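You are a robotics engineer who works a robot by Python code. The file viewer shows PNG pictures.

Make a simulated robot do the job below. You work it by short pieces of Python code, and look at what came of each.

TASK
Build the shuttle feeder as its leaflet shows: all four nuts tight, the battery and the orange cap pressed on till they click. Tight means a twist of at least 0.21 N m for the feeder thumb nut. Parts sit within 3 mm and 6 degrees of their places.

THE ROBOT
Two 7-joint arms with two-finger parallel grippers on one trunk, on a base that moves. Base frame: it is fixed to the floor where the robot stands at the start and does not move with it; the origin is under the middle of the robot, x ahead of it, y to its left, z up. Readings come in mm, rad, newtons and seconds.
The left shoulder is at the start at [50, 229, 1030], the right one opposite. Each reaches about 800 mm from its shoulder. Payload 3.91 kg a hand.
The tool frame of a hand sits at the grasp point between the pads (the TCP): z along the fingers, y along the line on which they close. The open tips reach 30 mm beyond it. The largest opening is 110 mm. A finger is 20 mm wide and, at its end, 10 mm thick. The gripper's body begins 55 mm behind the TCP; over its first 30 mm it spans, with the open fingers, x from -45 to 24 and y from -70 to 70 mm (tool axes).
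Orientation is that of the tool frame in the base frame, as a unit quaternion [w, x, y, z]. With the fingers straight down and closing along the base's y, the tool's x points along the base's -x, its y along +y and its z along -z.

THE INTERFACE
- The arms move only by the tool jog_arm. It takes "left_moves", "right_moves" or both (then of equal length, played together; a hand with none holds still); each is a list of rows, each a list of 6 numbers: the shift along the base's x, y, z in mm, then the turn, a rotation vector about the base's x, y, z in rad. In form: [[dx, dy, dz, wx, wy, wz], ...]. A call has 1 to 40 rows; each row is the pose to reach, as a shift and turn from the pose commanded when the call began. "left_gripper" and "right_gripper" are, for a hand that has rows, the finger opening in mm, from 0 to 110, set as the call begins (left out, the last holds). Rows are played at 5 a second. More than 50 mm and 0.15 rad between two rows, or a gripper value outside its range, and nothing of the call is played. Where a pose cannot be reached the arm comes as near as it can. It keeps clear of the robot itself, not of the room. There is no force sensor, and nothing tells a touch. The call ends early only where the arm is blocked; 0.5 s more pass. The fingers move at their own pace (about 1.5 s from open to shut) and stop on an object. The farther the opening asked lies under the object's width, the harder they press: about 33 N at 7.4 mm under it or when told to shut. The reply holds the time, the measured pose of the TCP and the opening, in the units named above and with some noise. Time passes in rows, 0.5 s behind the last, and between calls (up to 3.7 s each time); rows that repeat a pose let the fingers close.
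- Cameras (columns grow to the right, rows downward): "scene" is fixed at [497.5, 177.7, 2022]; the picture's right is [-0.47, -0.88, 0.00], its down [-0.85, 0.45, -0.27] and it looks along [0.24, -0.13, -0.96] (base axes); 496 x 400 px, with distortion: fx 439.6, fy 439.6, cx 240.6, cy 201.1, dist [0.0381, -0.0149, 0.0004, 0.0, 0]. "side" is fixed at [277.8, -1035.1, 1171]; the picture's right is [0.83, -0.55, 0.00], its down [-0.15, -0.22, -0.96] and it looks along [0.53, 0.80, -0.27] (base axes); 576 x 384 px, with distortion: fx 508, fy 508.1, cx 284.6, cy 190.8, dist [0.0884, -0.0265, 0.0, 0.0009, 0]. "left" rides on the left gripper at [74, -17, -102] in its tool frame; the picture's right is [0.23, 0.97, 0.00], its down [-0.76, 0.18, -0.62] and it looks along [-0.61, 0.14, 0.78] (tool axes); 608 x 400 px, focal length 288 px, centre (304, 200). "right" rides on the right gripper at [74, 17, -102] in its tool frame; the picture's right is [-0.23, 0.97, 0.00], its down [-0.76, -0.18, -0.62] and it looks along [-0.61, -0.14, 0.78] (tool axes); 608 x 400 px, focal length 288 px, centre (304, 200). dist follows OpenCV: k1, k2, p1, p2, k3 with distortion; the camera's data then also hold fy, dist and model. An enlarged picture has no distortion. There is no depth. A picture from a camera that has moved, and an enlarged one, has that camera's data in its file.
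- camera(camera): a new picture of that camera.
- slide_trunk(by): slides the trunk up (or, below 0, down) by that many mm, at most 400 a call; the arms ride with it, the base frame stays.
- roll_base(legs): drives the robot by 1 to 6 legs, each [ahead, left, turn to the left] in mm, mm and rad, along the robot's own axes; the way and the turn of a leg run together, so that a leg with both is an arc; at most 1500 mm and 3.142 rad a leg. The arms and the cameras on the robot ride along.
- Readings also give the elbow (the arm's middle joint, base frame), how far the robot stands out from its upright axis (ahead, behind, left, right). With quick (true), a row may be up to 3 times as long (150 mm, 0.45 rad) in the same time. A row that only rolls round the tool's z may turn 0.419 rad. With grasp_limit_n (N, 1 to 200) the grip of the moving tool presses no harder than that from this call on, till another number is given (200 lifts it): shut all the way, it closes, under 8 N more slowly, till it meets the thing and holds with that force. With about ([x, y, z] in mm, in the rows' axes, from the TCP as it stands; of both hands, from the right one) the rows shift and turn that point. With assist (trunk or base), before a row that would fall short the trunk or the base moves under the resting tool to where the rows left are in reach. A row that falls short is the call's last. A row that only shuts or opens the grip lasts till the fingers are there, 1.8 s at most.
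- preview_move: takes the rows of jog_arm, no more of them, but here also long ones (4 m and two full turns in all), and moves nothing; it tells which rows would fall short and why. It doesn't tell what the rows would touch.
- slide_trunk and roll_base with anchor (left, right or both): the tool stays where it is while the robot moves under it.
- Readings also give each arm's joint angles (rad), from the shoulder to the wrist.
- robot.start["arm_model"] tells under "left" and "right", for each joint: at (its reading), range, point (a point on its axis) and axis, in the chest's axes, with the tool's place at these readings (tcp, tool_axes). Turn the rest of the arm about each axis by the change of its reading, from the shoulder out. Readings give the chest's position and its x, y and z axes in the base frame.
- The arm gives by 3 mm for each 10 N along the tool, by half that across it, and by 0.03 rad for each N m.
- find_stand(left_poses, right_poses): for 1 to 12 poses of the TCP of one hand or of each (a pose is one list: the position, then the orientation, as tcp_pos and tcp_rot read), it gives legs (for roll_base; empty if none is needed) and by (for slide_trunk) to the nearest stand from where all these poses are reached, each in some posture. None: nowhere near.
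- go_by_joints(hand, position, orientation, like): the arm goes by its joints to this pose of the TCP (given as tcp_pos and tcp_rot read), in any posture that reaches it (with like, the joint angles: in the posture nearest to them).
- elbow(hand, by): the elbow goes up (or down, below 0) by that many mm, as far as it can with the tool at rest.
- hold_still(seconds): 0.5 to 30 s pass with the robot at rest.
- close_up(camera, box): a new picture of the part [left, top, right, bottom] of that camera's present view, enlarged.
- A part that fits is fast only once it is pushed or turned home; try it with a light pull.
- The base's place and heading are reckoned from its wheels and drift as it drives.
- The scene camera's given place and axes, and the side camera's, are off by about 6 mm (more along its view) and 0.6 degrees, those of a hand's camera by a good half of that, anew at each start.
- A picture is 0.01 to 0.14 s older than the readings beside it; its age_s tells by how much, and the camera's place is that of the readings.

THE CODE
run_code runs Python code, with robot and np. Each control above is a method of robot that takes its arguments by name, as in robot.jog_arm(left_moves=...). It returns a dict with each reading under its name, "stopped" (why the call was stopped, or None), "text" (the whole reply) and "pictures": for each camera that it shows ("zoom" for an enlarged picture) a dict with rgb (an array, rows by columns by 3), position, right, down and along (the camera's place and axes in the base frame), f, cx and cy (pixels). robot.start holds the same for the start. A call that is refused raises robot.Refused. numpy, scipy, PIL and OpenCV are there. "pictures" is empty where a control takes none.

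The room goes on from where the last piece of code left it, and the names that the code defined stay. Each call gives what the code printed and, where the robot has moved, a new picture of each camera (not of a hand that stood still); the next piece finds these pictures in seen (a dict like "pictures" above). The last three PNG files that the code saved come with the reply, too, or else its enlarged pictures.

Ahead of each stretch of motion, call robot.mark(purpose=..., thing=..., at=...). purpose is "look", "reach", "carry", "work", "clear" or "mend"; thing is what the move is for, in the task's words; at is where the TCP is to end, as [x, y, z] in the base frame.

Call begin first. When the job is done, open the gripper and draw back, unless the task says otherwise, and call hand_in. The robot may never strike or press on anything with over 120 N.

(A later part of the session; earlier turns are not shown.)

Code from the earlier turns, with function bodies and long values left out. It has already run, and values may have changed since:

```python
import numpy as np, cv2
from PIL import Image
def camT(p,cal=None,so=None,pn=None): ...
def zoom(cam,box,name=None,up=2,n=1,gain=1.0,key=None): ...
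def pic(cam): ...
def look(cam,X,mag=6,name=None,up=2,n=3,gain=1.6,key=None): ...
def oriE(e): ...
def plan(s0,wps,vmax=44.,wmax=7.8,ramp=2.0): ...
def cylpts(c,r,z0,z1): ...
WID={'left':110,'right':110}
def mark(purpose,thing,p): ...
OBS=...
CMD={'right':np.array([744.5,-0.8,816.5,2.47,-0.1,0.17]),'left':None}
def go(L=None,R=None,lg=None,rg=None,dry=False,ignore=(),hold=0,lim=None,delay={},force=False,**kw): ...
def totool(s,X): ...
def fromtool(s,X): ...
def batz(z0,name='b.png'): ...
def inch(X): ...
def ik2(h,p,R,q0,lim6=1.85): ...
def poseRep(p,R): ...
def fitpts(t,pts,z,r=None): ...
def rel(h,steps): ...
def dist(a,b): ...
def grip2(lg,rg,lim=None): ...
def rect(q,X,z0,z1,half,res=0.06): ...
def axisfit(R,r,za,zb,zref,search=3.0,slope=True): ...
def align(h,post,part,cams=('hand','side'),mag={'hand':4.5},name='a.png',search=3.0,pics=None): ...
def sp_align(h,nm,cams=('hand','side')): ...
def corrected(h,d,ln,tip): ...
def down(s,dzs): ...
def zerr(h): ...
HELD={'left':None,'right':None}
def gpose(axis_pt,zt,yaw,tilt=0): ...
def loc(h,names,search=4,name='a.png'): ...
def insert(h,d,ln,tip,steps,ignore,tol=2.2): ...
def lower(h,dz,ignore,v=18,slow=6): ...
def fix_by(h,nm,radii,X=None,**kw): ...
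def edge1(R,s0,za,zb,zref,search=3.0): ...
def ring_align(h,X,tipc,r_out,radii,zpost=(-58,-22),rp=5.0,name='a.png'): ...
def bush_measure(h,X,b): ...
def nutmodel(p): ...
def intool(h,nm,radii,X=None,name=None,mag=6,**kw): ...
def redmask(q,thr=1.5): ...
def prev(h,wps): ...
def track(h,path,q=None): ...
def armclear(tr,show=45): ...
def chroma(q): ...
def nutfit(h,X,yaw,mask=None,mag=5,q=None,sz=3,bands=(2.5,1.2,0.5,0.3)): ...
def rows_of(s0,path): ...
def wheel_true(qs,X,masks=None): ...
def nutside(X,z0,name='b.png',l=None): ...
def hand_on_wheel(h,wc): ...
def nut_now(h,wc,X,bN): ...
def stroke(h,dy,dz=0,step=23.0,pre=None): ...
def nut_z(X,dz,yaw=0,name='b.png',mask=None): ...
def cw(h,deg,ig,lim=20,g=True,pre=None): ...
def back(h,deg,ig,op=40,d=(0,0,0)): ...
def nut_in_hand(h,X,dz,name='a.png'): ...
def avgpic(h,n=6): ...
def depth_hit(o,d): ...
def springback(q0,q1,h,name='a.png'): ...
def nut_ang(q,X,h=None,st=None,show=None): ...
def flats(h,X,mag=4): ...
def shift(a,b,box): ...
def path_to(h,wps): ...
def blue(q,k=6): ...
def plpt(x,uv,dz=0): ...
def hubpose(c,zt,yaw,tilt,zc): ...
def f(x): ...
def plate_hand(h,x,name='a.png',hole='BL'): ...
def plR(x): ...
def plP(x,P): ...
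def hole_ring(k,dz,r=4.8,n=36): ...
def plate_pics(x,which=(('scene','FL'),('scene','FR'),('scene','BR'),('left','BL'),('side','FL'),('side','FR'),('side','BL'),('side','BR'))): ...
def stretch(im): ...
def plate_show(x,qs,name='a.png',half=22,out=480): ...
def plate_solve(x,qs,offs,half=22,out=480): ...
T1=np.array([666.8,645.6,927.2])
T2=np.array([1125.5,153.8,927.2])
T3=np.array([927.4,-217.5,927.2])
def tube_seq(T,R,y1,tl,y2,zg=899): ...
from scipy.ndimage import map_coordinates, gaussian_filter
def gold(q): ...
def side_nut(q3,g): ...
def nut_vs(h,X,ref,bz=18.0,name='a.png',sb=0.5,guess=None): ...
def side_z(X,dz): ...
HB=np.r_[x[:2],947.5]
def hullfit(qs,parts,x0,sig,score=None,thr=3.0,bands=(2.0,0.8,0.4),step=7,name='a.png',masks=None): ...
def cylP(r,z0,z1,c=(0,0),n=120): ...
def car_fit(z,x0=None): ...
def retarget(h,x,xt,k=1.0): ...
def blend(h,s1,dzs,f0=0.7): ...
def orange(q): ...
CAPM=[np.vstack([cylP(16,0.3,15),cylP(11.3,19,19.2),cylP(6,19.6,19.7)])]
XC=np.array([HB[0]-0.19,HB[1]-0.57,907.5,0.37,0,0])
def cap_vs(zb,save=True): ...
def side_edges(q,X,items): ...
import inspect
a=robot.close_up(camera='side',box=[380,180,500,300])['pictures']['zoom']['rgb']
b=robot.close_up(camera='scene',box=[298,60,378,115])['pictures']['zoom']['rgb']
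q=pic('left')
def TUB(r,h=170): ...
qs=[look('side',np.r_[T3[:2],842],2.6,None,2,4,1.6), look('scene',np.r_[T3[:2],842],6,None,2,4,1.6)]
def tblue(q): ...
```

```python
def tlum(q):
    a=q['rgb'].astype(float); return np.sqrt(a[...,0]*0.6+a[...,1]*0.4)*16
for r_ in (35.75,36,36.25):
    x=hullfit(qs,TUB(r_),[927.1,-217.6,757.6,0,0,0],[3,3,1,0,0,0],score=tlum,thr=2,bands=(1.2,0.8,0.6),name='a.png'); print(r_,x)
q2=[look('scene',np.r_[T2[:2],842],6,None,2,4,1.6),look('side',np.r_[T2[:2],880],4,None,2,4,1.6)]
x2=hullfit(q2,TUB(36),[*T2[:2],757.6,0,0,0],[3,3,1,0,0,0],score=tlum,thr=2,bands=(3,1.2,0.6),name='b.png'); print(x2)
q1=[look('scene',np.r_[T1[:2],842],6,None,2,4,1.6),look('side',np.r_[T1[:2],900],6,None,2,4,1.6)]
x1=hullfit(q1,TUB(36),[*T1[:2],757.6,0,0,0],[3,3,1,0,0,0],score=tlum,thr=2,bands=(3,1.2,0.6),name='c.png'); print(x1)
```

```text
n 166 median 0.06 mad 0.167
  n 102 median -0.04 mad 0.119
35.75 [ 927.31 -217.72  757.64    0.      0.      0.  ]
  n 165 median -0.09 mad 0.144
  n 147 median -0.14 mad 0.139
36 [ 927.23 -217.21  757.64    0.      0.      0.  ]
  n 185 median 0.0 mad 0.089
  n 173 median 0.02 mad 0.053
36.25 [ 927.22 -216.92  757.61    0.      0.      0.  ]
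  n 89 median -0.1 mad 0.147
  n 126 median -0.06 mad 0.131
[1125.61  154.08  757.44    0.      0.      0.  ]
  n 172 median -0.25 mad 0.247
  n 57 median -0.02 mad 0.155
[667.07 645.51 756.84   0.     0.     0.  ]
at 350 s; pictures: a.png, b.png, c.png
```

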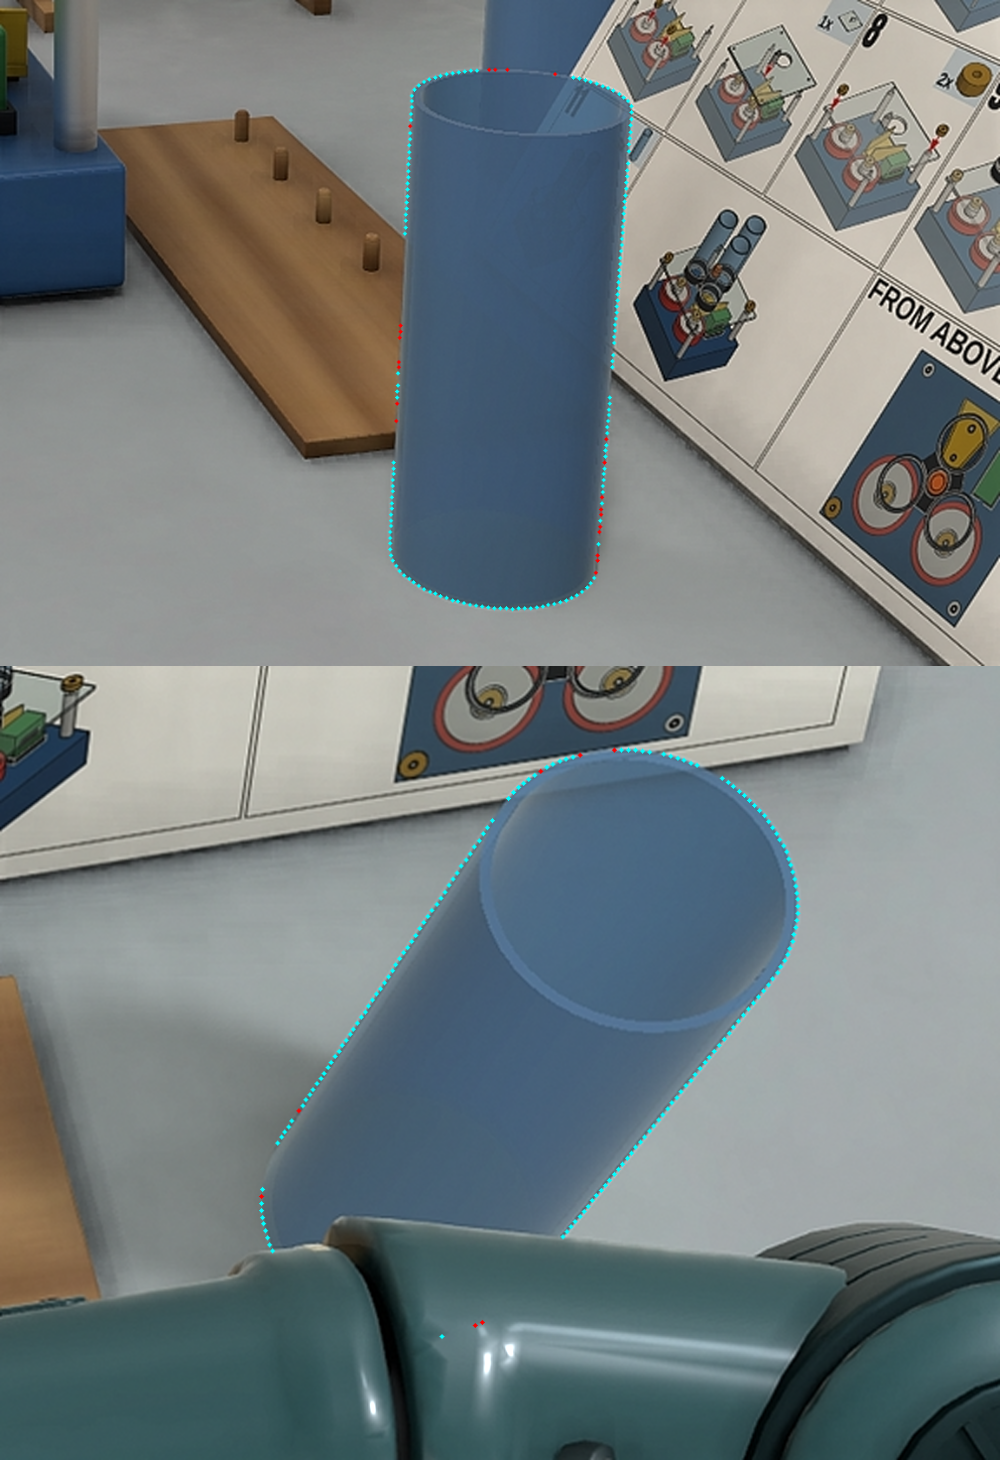

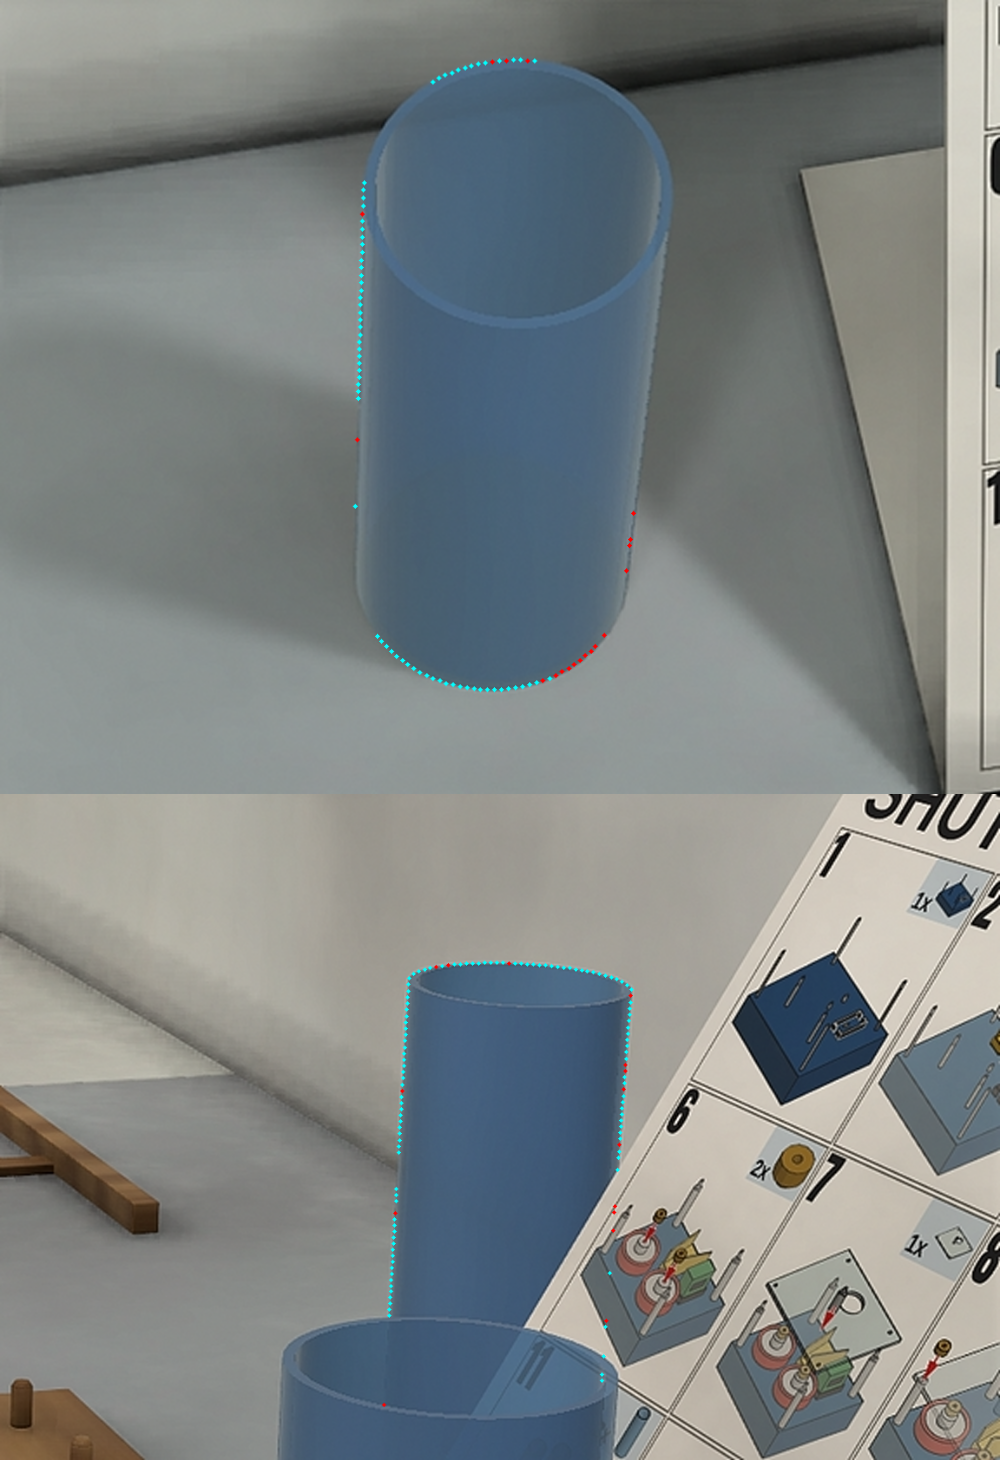

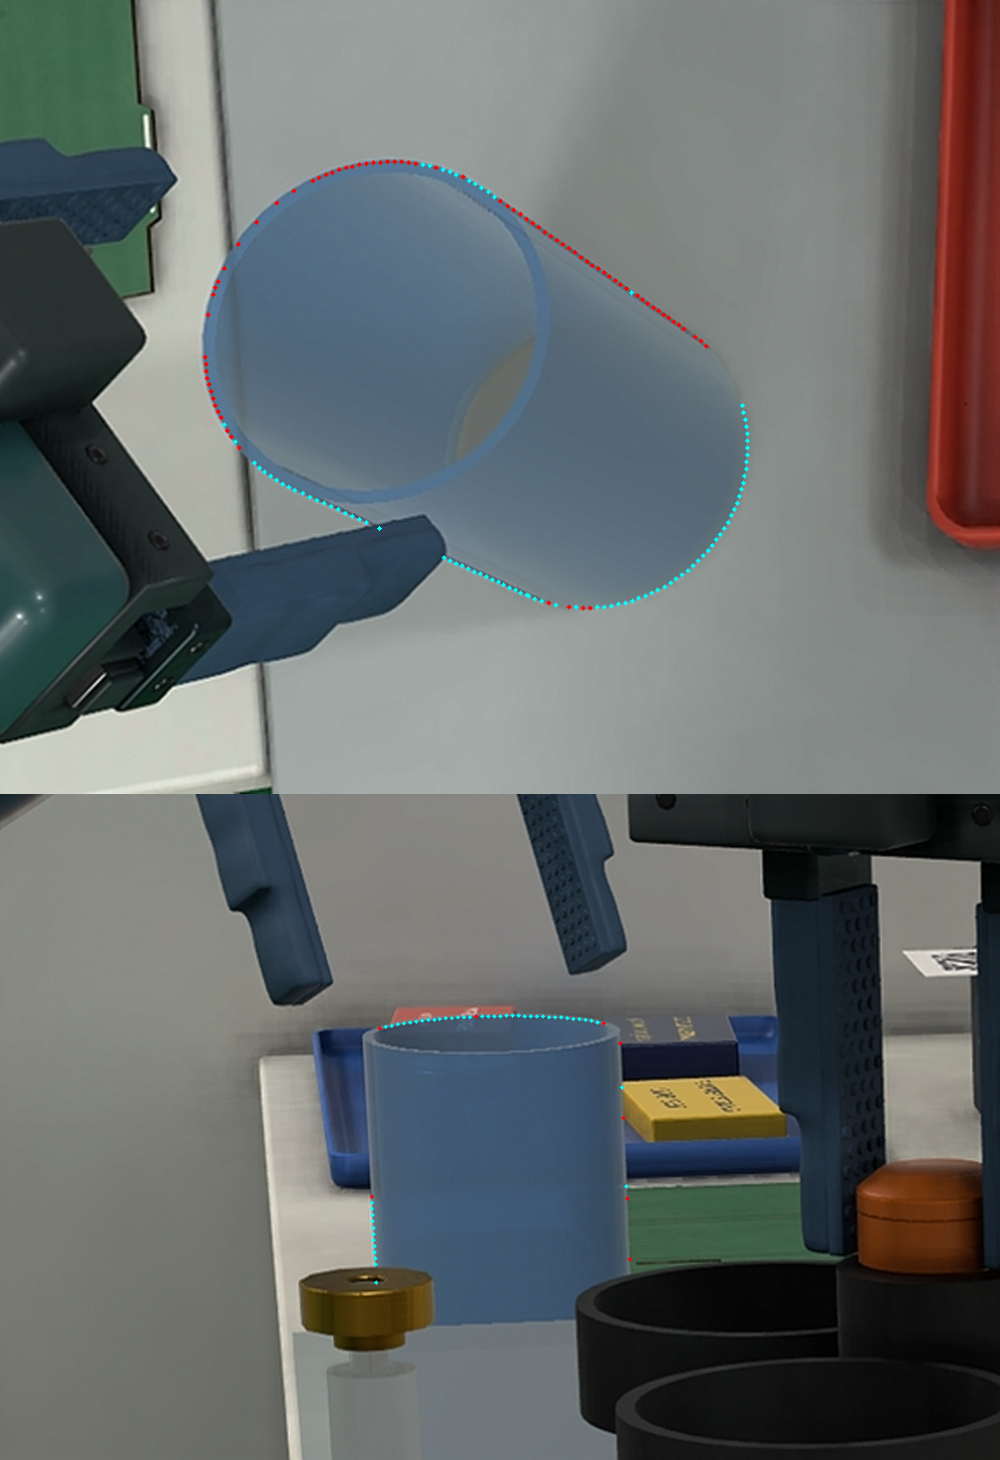

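```python
print({k:OBS[k] for k in ['T1','T2','T3','CH','CR1','CR2','CR3','pin','hub','plate','FLn']})
print({k:(None if v is None else np.shape(v)) for k,v in HELD.items()},WID)
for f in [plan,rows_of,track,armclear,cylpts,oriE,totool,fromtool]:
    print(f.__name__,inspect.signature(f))
print('scene cam',camT(look('scene',HB,6,None,1,1,1))[0],'side cam',camT(look('side',HB,6,None,1,1,1))[0])
import dis
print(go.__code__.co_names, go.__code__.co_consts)
```

```text
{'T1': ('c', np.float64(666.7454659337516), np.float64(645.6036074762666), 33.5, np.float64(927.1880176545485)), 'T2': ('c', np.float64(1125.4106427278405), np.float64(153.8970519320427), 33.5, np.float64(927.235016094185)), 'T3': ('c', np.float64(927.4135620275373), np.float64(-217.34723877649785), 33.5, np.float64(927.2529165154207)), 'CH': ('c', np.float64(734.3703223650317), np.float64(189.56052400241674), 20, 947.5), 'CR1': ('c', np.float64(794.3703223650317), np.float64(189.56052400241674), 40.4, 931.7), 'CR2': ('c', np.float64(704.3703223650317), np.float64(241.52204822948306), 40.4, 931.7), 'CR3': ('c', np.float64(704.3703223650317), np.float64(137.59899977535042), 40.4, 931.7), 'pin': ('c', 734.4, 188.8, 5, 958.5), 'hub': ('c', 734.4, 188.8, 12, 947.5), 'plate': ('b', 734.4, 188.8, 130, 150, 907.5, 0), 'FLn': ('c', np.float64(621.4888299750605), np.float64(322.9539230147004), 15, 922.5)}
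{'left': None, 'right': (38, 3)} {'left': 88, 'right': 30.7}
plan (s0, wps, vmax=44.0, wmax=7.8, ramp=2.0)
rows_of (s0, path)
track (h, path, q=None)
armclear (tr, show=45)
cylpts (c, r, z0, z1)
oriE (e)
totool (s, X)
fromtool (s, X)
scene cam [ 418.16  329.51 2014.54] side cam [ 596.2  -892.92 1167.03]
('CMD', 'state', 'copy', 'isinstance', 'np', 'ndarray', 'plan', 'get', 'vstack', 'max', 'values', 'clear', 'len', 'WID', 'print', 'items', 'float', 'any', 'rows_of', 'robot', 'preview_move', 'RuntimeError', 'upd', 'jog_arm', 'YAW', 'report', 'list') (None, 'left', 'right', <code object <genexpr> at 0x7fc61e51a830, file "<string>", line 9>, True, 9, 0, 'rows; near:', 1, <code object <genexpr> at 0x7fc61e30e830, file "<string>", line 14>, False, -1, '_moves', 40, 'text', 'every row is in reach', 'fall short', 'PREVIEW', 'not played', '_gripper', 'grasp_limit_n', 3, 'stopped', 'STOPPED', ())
at 350 s; pictures: 3160_zoom.png, 3162_zoom.png
```

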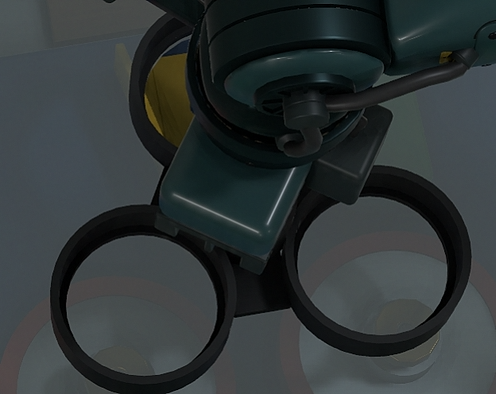

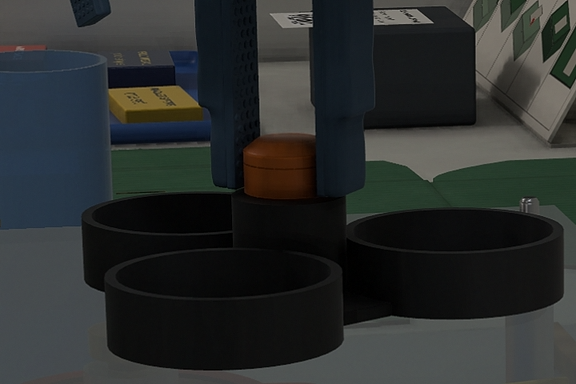

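```python
T1=np.array([667.0,645.6,927.6]); T2=np.array([1125.6,154.1,927.6]); T3=np.array([927.2,-217.0,927.6])
for k,T in (('T1',T1),('T2',T2),('T3',T3)): OBS[k]=('c',T[0],T[1],36.1,927.6)
RING={k:XC[:2]+60*np.array([np.cos(np.radians(a+XC[3])),np.sin(np.radians(a+XC[3]))]) for k,a in (('far',0),('L',120),('R',-120))}
print(RING)
def prev(h,seq,short=True):
    rows=rows_of(CMD[h],np.array(seq,float))
    t=robot.preview_move(**{h+'_moves':[list(map(float,r)) for r in rows]})['text']
    return 'ok' if 'every row is in reach' in t else t[:330]
for tl in (10,15,20):
    for y2 in (-15,-30,-45,-60):
        print('T1',tl,y2,prev('left',tube_seq(T1,RING['L'],-60,tl,y2)[1:]))
```

```text
{'far': array([794.18, 189.38]), 'L': array([703.85, 240.76]), 'R': array([704.52, 136.84])}
T1 10 -15 left hand would fall short: row 5, 6 (row 5: joint 2 at its end (1 is at the shoulder); short by 33.0 mm and 0.07 rad; the last pose is in reach with the trunk moved by 50.0 mm; with assist the robot looks for a place from which the rows are in reach)
T1 10 -30 left hand would fall short: row 5, 6 (row 5: joint 2 at its end (1 is at the shoulder); short by 27.0 mm and 0.035 rad; the last pose is in reach with the trunk moved by 50.0 mm; with assist the robot looks for a place from which the rows are in reach)
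T1 10 -45 left hand would fall short: row 5, 6 (row 5: joint 2 at its end (1 is at the shoulder); short by 21.0 mm and 0.017 rad; the last pose is in reach with the trunk moved by 50.0 mm; with assist the robot looks for a place from which the rows are in reach)
T1 10 -60 left hand would fall short: row 5, 6 (row 5: joint 2 at its end (1 is at the shoulder); short by 18.0 mm and 0.0 rad; the last pose is in reach with the trunk moved by 50.0 mm; with assist the robot looks for a place from which the rows are in reach)
T1 15 -15 left hand would fall short: row 5, 6 (row 5: the arm would meet the other arm; short by 14.0 mm and 0.035 rad; the last pose is in reach with the trunk moved by 50.0 mm; with assist the robot looks for a place from which the rows are in reach)
T1 15 -30 left hand would fall short: row 5, 6 (row 5: the arm would meet the other arm; short by 13.0 mm and 0.017 rad; the last pose is in reach with the trunk moved by 50.0 mm; with assist the robot looks for a place from which the rows are in reach)
T1 15 -45 left hand would fall short: row 5, 6 (row 5: the arm would meet the other arm; short by 11.0 mm and 0.0 rad; the last pose is in reach with the trunk moved by 50.0 mm; with assist the robot looks for a place from which the rows are in reach)
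T1 15 -60 left hand would fall short: row 5, 6 (row 5: the arm would meet the other arm; short by 9.0 mm and 0.0 rad; the last pose is in reach with the trunk moved by 50.0 mm; with assist the robot looks for a place from which the rows are in reach)
T1 20 -15 left hand would fall short: row 5, 6 (row 5: the arm would meet the other arm; short by 6.0 mm and 0.017 rad; the last pose is in reach with the trunk moved by 50.0 mm; with assist the robot looks for a place from which the rows are in reach)
T1 20 -30 left hand would fall short: row 5, 6 (row 5: the arm would meet the other arm; short by 8.0 mm and 0.017 rad; the last pose is in reach with the trunk moved by 50.0 mm; with assist the robot looks for a place from which the rows are in reach)
T1 20 -45 left hand would fall short: row 5, 6 (row 5: the arm would meet the other arm; short by 5.0 mm and 0.0 rad; another posture of the arm reaches the last pose; with assist the robot looks for a place from which the rows are in reach)
T1 20 -60 left hand would fall short: row 6 (row 6: the arm would meet the other arm; short by 37.0 mm and 0.0 rad; another posture of the arm reaches the last pose; with assist the robot looks for a place from which the rows are in reach)
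at 350 s; pictures: scene, side
```

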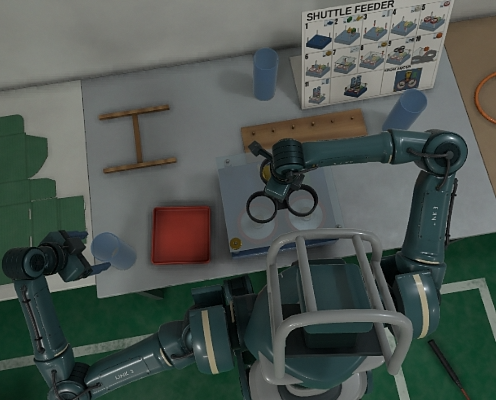

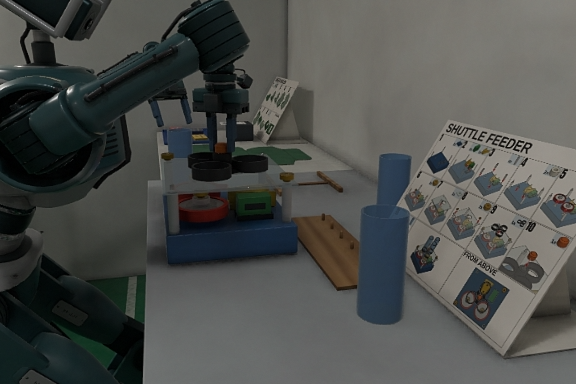

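```python
def prev2(h,wps):
    P=plan(CMD[h],wps); rows=rows_of(CMD[h],P)
    if len(rows)>40: idx=np.unique(np.r_[np.linspace(0,len(rows)-1,40).round().astype(int)]); rows=[rows[i] for i in idx]
    t=robot.preview_move(**{h+'_moves':[list(map(float,r)) for r in rows]})['text']
    return len(P),('ok' if 'every row is in reach' in t else t[:300])
def tube_wps(T,R,y1,tl,y2,zg=899,back=75):
    z=oriE([y1,tl,0])[:,2]; g=np.r_[T[:2],zg]; pre=g-z*back
    return [(pre,y1,tl,0),(g,y1,tl,0),(g+[0,0,60],y1,tl,0),(np.r_[0.45*T[:2]+0.55*R,zg+192],0.5*y1+0.5*y2,tl,0),(np.r_[R,zg+186],y2,tl,0),(np.r_[R,zg+154],y2,tl,0)]
up=[([731,188.5,1030],-120,0,0),([900,150,1040],-50,22,0)]
for y1,tl,y2 in ((15,45,15),(15,45,45),(15,45,60),(15,40,45),(15,35,45),(15,30,45)):
    print(y1,tl,y2,prev2('right',up+tube_wps(T2,RING['far'],y1,tl,y2)))
```

```text
15 45 15 (32, 'ok')
15 45 45 (32, 'ok')
15 45 60 (32, 'ok')
15 40 45 (32, 'ok')
15 35 45 (32, 'right hand would fall short: row 21, 22 (row 21: joint 7 at its end (1 is at the shoulder); short by 6.0 mm and 0.0 rad; another posture of the arm reaches the last pose; with assist the robot looks for a place from which the rows are in reach)')
15 30 45 (32, 'right hand would fall short: row 21, 22 (row 21: joint 7 at its end (1 is at the shoulder); short by 32.0 mm and 0.017 rad; another posture of the arm reaches the last pose; with assist the robot looks for a place from which the rows are in reach)')
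at 350 s; pictures: scene, side
```

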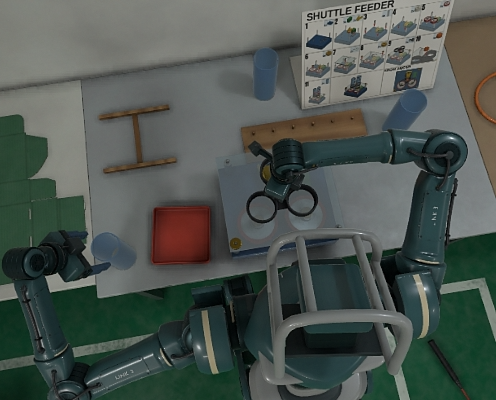

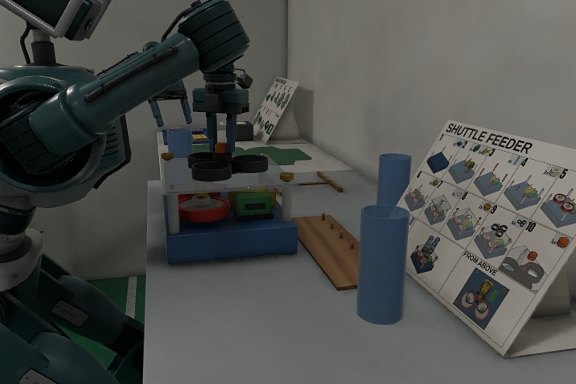

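```python
HELD['right']=None; OBS['cap']=('c',HB[0],HB[1],16,967.5)
z45=oriE([15,45,0])[:,2]; G2=np.r_[T2[0]-2,T2[1],899]; PRE2=G2-z45*80
W=[([731.1,188.5,1022],-122,0,0,dict(r=15)),([880,170,1035],-58,20,0,dict(r=90)),(PRE2-z45*35,10,42,0,dict(r=30)),(PRE2,15,45,0)]
r=go(R=W,rg=90,delay={'right':2},dry=True,ignore=['cap','pin','hub','CH'])
P=plan(CMD['right'],W); print(P.round(0))
tr=track('right',P); print(armclear(tr))
```

```text
right 24 rows; near: {}
[[ 731.  189.  994. -124.    0.    0.]
 [ 735.  188. 1020. -120.    1.    0.]
 [ 752.  186. 1024. -113.    3.    0.]
 [ 768.  184. 1025. -106.    5.    0.]
 [ 785.  182. 1027.  -99.    7.    0.]
 [ 802.  180. 1028.  -92.    9.    0.]
 [ 818.  178. 1029.  -84.   12.    0.]
 [ 835.  175. 1030.  -77.   14.    0.]
 [ 852.  173. 1029.  -70.   16.    0.]
 [ 869.  170. 1028.  -63.   19.    0.]
 [ 886.  167. 1026.  -56.   21.    0.]
 [ 903.  164. 1023.  -49.   23.    0.]
 [ 920.  160. 1020.  -41.   25.    0.]
 [ 938.  157. 1015.  -34.   28.    0.]
 [ 955.  153. 1010.  -27.   30.    0.]
 [ 972.  149. 1004.  -20.   32.    0.]
 [ 990.  145.  999.  -13.   35.    0.]
 [1007.  142.  993.   -6.   37.    0.]
 [1025.  138.  987.    1.   39.    0.]
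 [1044.  136.  977.    9.   42.    0.]
 [1062.  138.  963.   13.   44.    0.]
 [1069.  139.  956.   15.   45.    0.]]
{}
at 350 s; pictures: scene, side
```

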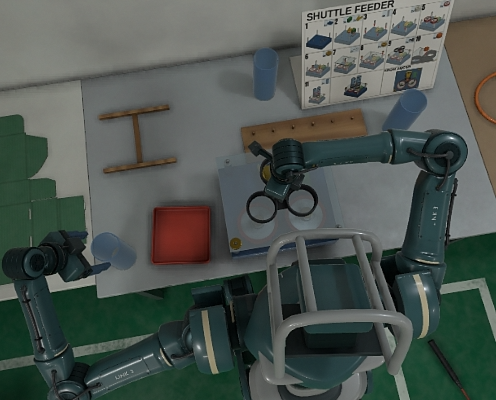

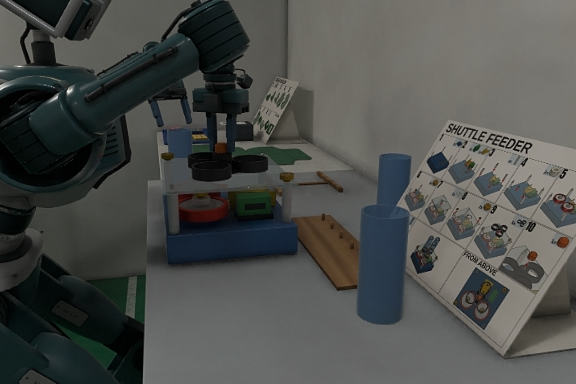

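```python
mark('reach','far blue tube',G2)
r=go(R=W,rg=90,delay={'right':2},ignore=['cap','pin','hub','CH'])
qd=look('side',HB+[0,0,5],6,None,2,4,1.6); xs=hullfit([qd],CAPM,[*HB,0,0,0],[1,0.05,2,0,0,0],score=orange,thr=5,name='a.png',step=4); print('cap (side)',xs[:3]-HB)
```

```text
right 24 rows; near: {}
right at [1070.5   139.81  956.1    15.35   44.92   -0.33] err [ 1.55  0.35  0.53  0.35 -0.08 -0.33] tcp err [ 0.17  1.22 -0.29] w 90.4 q [ 1.83  0.27 -1.83  1.13 -1.77  0.87 -2.38] elbow [ 727. -101. 1104.]
t 356.1 stopped None chest [ 381.94  191.84 1029.4 ]
  n 82 median 0.02 mad 0.063
cap (side) [-0.72  0.    2.08]
at 356 s; pictures: scene, right, side, a.png
```

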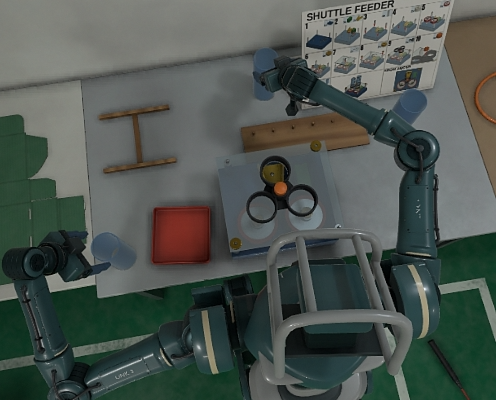

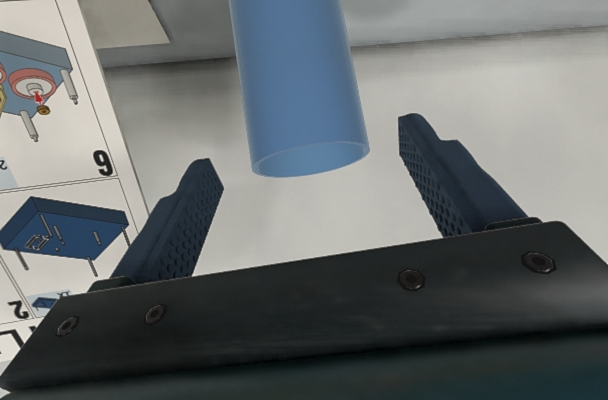

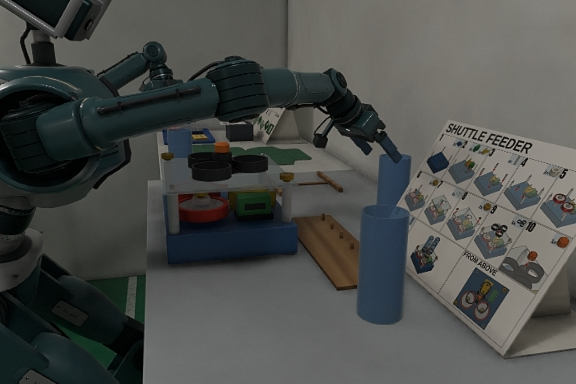

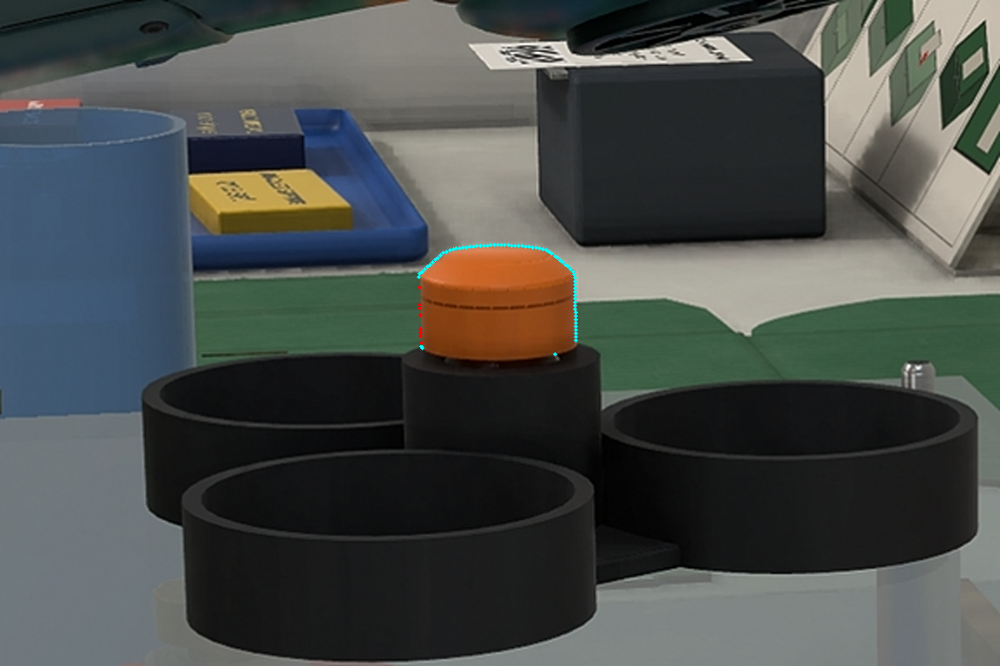

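```python
import glob,os
fs=sorted(glob.glob('*_zoom.png'),key=lambda s:int(s.split('_')[0])); print(len(fs),fs[-3:], os.getcwd())
out=[]
for f in fs[-90:]:
    im=Image.open(f); out.append((f,im.size,str(im.info)[:150]))
for o in out[::4]: print(o)
```

```text
0 [] /workdir/runs/start0
at 356 s; pictures: none, as the robot has not moved
```

```python
print(os.listdir('.')[:30]); 
fs=glob.glob('**/*zoom*.png',recursive=True); print(len(fs),fs[:3])
print(glob.glob('../*')[:10])
```

```text
['now.json', '.link', '.new', 'a.png', '.mark', 'c.png', '.shown', 'printed.txt', 'pics', 'b.png']
1732 ['pics/1779_zoom.png', 'pics/011_zoom.png', 'pics/2845_zoom.png']
['../start0']
at 356 s; pictures: none, as the robot has not moved
```

```python
fs=sorted(glob.glob('pics/*_zoom.png'),key=lambda s:int(os.path.basename(s).split('_')[0]))
for f in fs[-105:]:
    im=Image.open(f)
    if im.size[0]==576: print(f,im.size,str(im.info)[:260])
```

```text
pics/3016_zoom.png (576, 384) {}
pics/3017_zoom.png (576, 384) {}
pics/3018_zoom.png (576, 384) {}
pics/3019_zoom.png (576, 384) {}
pics/3021_zoom.png (576, 384) {}
pics/3022_zoom.png (576, 384) {}
pics/3023_zoom.png (576, 384) {}
pics/3024_zoom.png (576, 384) {}
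pics/3025_zoom.png (576, 384) {}
pics/3026_zoom.png (576, 384) {}
pics/3027_zoom.png (576, 384) {}
pics/3028_zoom.png (576, 384) {}
pics/3045_zoom.png (576, 384) {}
pics/3046_zoom.png (576, 384) {}
pics/3047_zoom.png (576, 384) {}
pics/3048_zoom.png (576, 384) {}
pics/3050_zoom.png (576, 384) {}
pics/3051_zoom.png (576, 384) {}
pics/3052_zoom.png (576, 384) {}
pics/3053_zoom.png (576, 384) {}
pics/3054_zoom.png (576, 384) {}
pics/3055_zoom.png (576, 384) {}
pics/3075_zoom.png (576, 384) {}
pics/3076_zoom.png (576, 384) {}
pics/3077_zoom.png (576, 384) {}
pics/3078_zoom.png (576, 384) {}
pics/3098_zoom.png (576, 384) {}
pics/3099_zoom.png (576, 384) {}
pics/3100_zoom.png (576, 384) {}
pics/3101_zoom.png (576, 384) {}
pics/3121_zoom.png (576, 384) {}
pics/3122_zoom.png (576, 384) {}
pics/3123_zoom.png (576, 384) {}
pics/3124_zoom.png (576, 384) {}
pics/3126_zoom.png (576, 384) {}
pics/3130_zoom.png (576, 384) {}
pics/3131_zoom.png (576, 384) {}
pics/3132_zoom.png (576, 384) {}
pics/3133_zoom.png (576, 384) {}
pics/3145_zoom.png (576, 384) {}
pics/3146_zoom.png (576, 384) {}
pics/3147_zoom.png (576, 384) {}
pics/3148_zoom.png (576, 384) {}
pics/3155_zoom.png (576, 384) {}
pics/3156_zoom.png (576, 384) {}
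pics/3157_zoom.png (576, 384) {}
pics/3158_zoom.png (576, 384) {}
pics/3162_zoom.png (576, 384) {}
pics/3189_zoom.png (576, 384) {}
pics/3190_zoom.png (576, 384) {}
pics/3191_zoom.png (576, 384) {}
pics/3192_zoom.png (576, 384) {}
at 356 s; pictures: none, as the robot has not moved
```

```python
def avg(ns): return np.mean([np.array(Image.open(f'pics/{n}_zoom.png').convert('RGB'),float) for n in ns],0)
A=[avg(range(3098,3102)),avg(range(3121,3125)),avg(range(3189,3193))]
ref=A[2]; outs=[]
for a in A:
    g0=np.float32(ref.mean(2)); g1=np.float32(a.mean(2)); m=np.zeros(g0.shape,np.uint8); m[250:375,70:575]=1
    M=np.eye(2,3,dtype=np.float32); M[1,2]=0 if a is ref else 6
    cc,M=cv2.findTransformECC(g0,g1,M,cv2.MOTION_TRANSLATION,(3,200,1e-6),m,3); print(cc,M[:,2])
    w=cv2.warpAffine(a,M,(576,384),flags=cv2.INTER_CUBIC|cv2.WARP_INVERSE_MAP)
    c=w[130:230,222:355]; outs.append(cv2.resize(np.clip(255*(np.clip(c,0,255)/255*2.0)**0.7,0,255).astype(np.uint8),None,fx=4.5,fy=8,interpolation=cv2.INTER_CUBIC))
im=np.hstack(outs)
for y in range(0,im.shape[0],46): im[y,::6]=255
Image.fromarray(im).save('a.png')
```

```text
0.9977355872689863 [-0.02  6.5 ]
0.9977555045656895 [-0.01  6.51]
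0.9999999833297487 [0. 0.]
at 356 s; pictures: a.png
```

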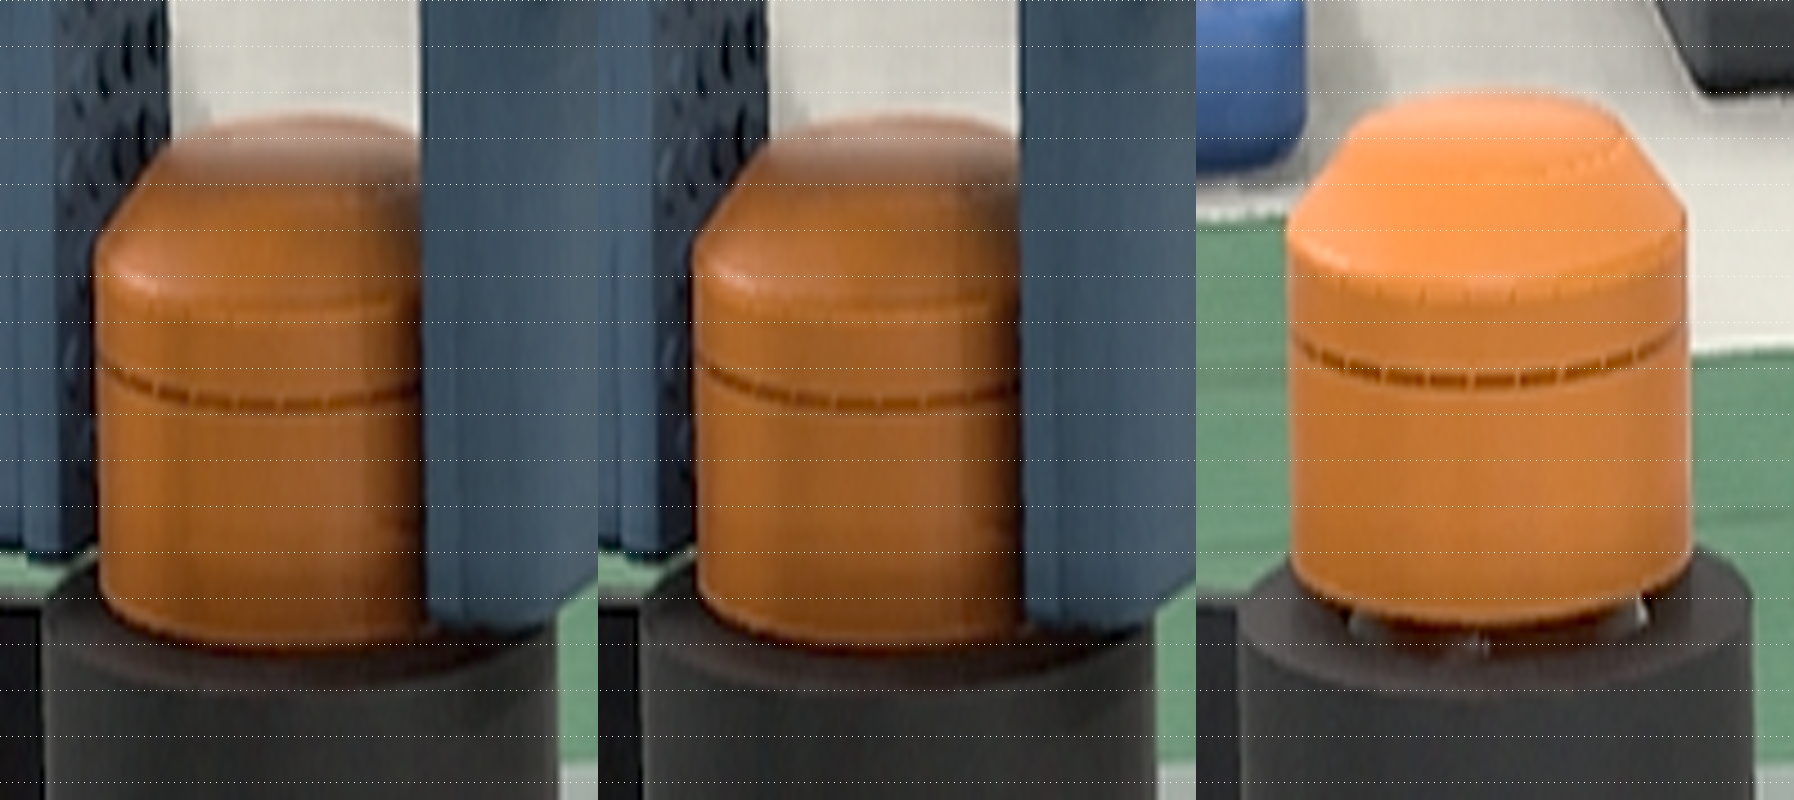

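```python
num=lambda s:int(os.path.basename(s).split('_')[0])
sd=[num(f) for f in fs if Image.open(f).size==(576,384)]
groups=[]
prevt=None
for n in sd:
    t=np.array(Image.open(f'pics/{n:03d}_zoom.png').convert('L').resize((48,32)),float)
    if prevt is not None and abs(t-prevt).mean()<1.2: groups[-1].append(n)
    else: groups.append([n])
    prevt=t
print(len(groups))
def sheet(gs,name,cols=7):
    ims=[]
    for g in gs:
        im=np.array(Image.open(f'pics/{g[0]:03d}_zoom.png').convert('RGB').resize((240,160)),float); im=np.clip(im*1.6,0,255).astype(np.uint8).copy()
        cv2.putText(im,f'{g[0]} x{len(g)}',(3,18),cv2.FONT_HERSHEY_SIMPLEX,0.6,(255,255,0),2); ims.append(im)
    while len(ims)%cols: ims.append(np.zeros_like(ims[0]))
    Image.fromarray(np.vstack([np.hstack(ims[i:i+cols]) for i in range(0,len(ims),cols)])).save(name)
sheet(groups[:49],'a.png')
```

```text
160
at 356 s; pictures: a.png
```

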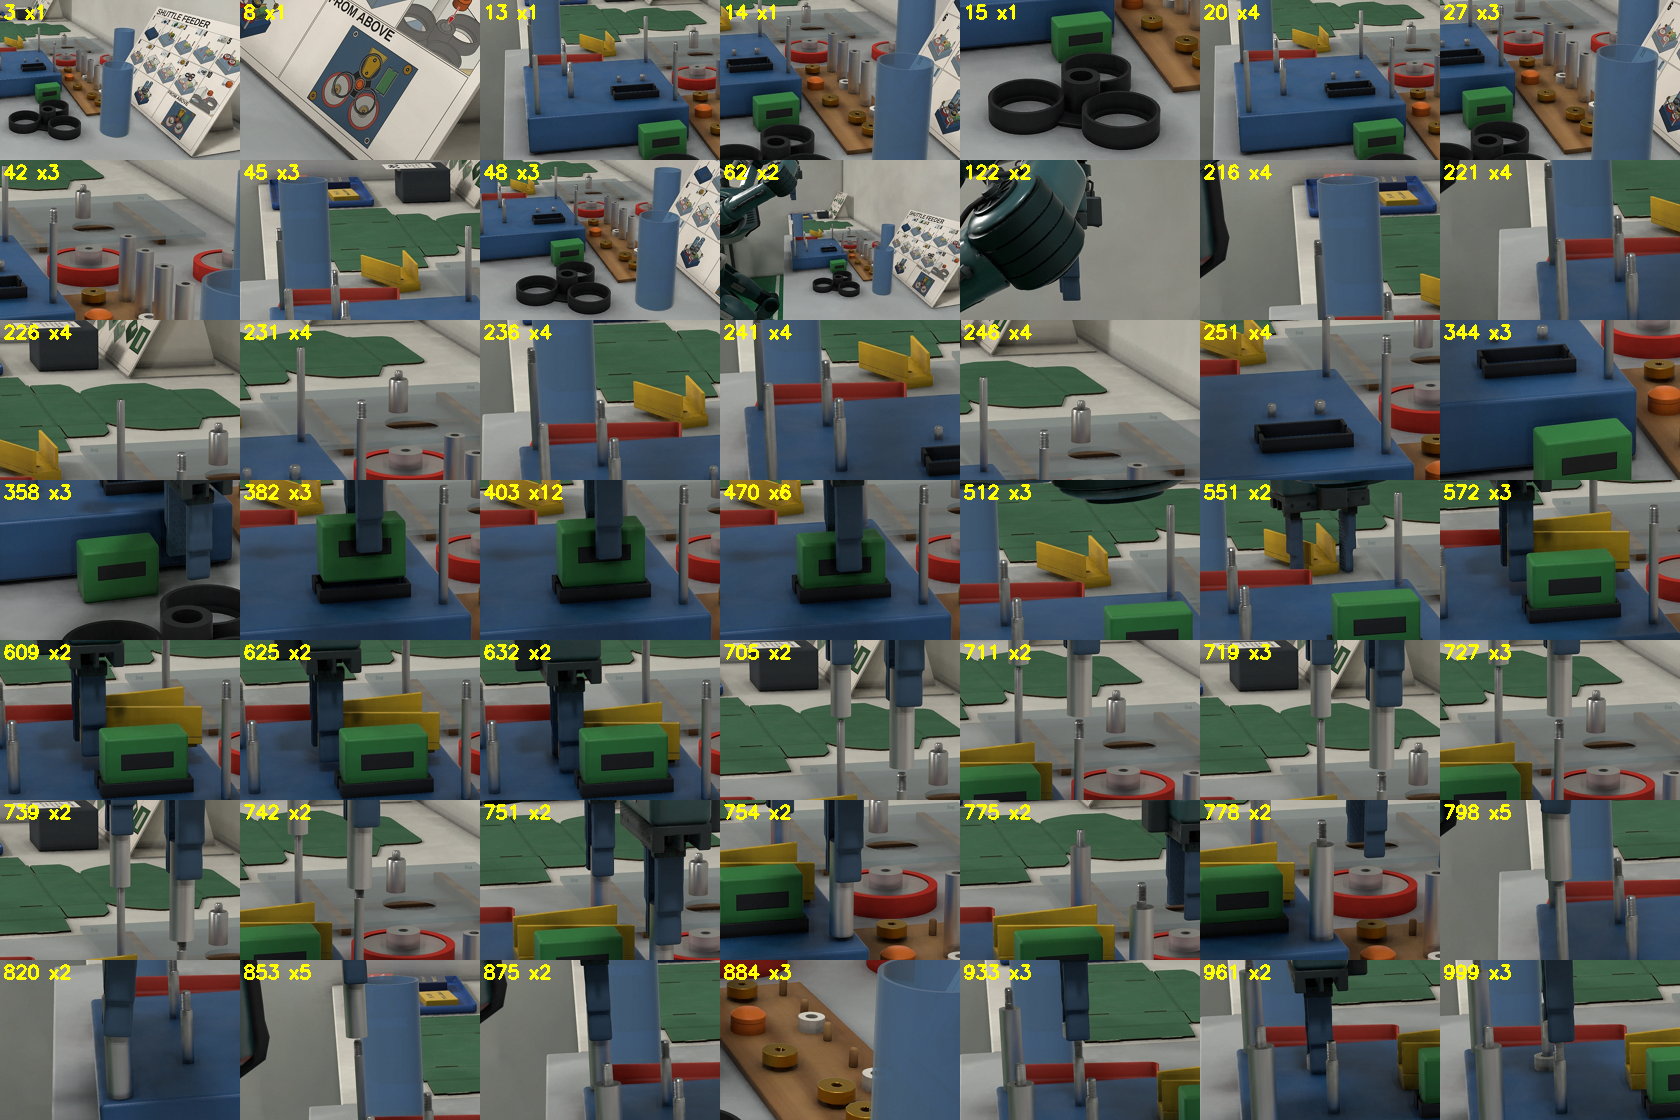

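```python
g=[g for g in groups if g[0]==470][0]; print(g)
q=look('side',np.array([800,110,850.]),6,None,1,6,1.0); now=q['rgb'].astype(float); print(now.shape)
B=[avg(g[:3]),avg(g[3:]),avg([572,573,574]),now]
ref=B[0]; g0=np.float32(ref.mean(2)); 
Image.fromarray(np.clip(np.vstack([np.hstack(B[:2]),np.hstack(B[2:])])*2,0,255).astype(np.uint8)).save('a.png')
```

```text
[470, 471, 472, 478, 479, 480]
(384, 576, 3)
at 356 s; pictures: a.png
```

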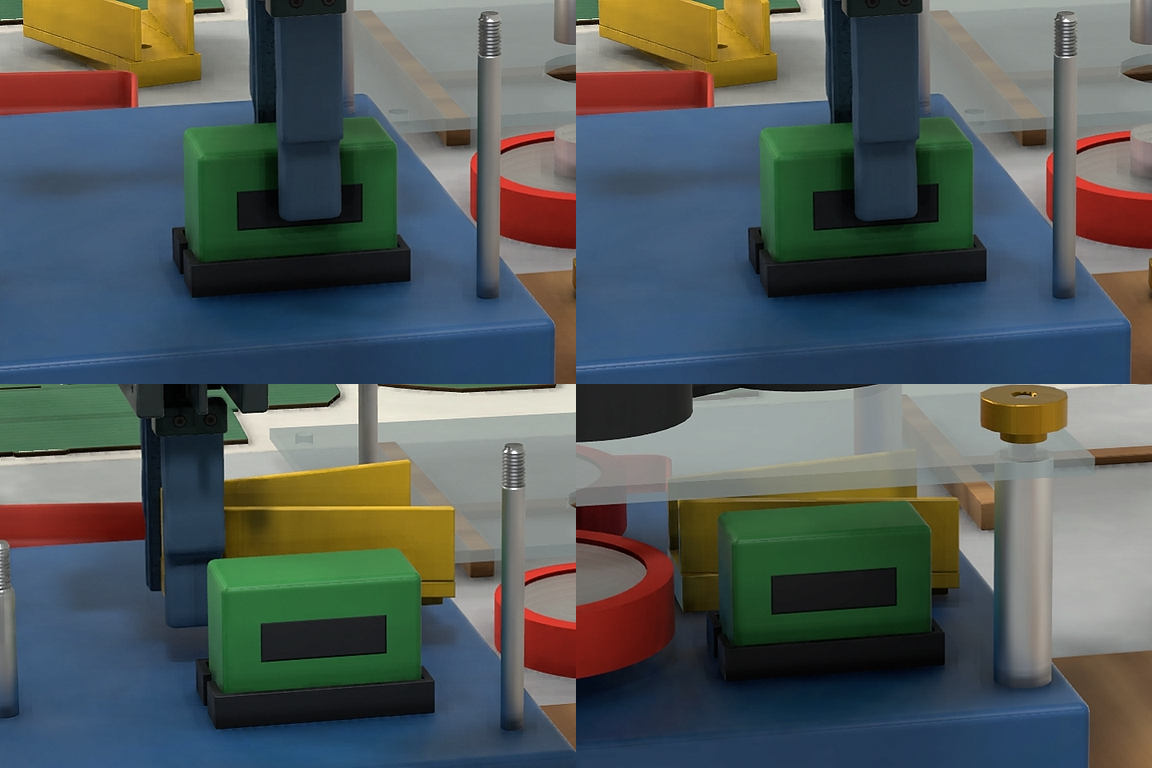

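```python
def edges_v(a,x0,x1,ys,slope):
    G=gaussian_filter(a.astype(float)@[0.3,0.59,0.11],0.6); xs=np.arange(x0,x1); out=[]
    for y0,sg in ys:
        s=np.arange(-5,5,0.05); p=np.mean([map_coordinates(G,[y0+s+slope*(x-x0),np.full(len(s),x)],order=1) for x in xs],0); gr=np.gradient(p)*sg; k=gr.argmax(); m=slice(max(0,k-20),k+21); out.append(y0+(s[m]*np.maximum(gr[m],0)).sum()/np.maximum(gr[m],0).sum())
    return np.array(out)
offs=[(0,0),(0,0),(23.5,47.5),(-42.5,-0.5)]
for a,(dx,dy) in zip(B,offs):
    e=edges_v(a,int(243+dx),int(270+dx),[(192+dy,-1),(229+dy,1),(259+dy,-1),(293+dy,1)],-0.06); print(e.round(2),(e-e[3]).round(2),(e-e[2]).round(2))
```

```text
[190.97 229.8  258.1  293.4 ] [-102.43  -63.6   -35.3     0.  ] [-67.14 -28.3    0.    35.3 ]
[190.91 229.72 258.14 293.39] [-102.48  -63.67  -35.26    0.  ] [-67.23 -28.41   0.    35.26]
[238.53 277.32 305.81 341.09] [-102.56  -63.77  -35.27    0.  ] [-67.28 -28.5    0.    35.27]
[190.92 229.76 258.16 296.99] [-106.07  -67.23  -38.83    0.  ] [-67.24 -28.39   0.    38.83]
at 356 s; pictures: none, as the robot has not moved
```

```python
A2=[A[0],avg([3162]),A[2]]; outs=[]
for a in A2:
    g0=np.float32(ref0:=A[2].mean(2)); g1=np.float32(a.mean(2)); m=np.zeros(g0.shape,np.uint8); m[250:365,70:575]=1
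    M=np.eye(2,3,dtype=np.float32); M[1,2]=0 if a is A[2] else (6 if a is A[0] else -12)
    cc,M=cv2.findTransformECC(g0,g1,M,cv2.MOTION_TRANSLATION,(3,200,1e-6),m,3); print(cc,M[:,2])
    w=cv2.warpAffine(a,M,(576,384),flags=cv2.INTER_CUBIC|cv2.WARP_INVERSE_MAP)
    c=w[130:230,222:355]; outs.append(cv2.resize(np.clip(255*(np.clip(c,0,255)/255*2.0)**0.7,0,255).astype(np.uint8),None,fx=4.5,fy=8,interpolation=cv2.INTER_CUBIC))
im=np.hstack(outs)
for y in range(0,im.shape[0],46): im[y,::6]=255
Image.fromarray(im).save('a.png')
q=look('scene',HB,6,'b.png',2,4,1.6)
```

```text
0.9973556250556247 [-0.01  6.49]
0.998052403093748 [ -0.03 -11.35]
1.0000000620371718 [-0. -0.]
at 356 s; pictures: a.png, b.png
```

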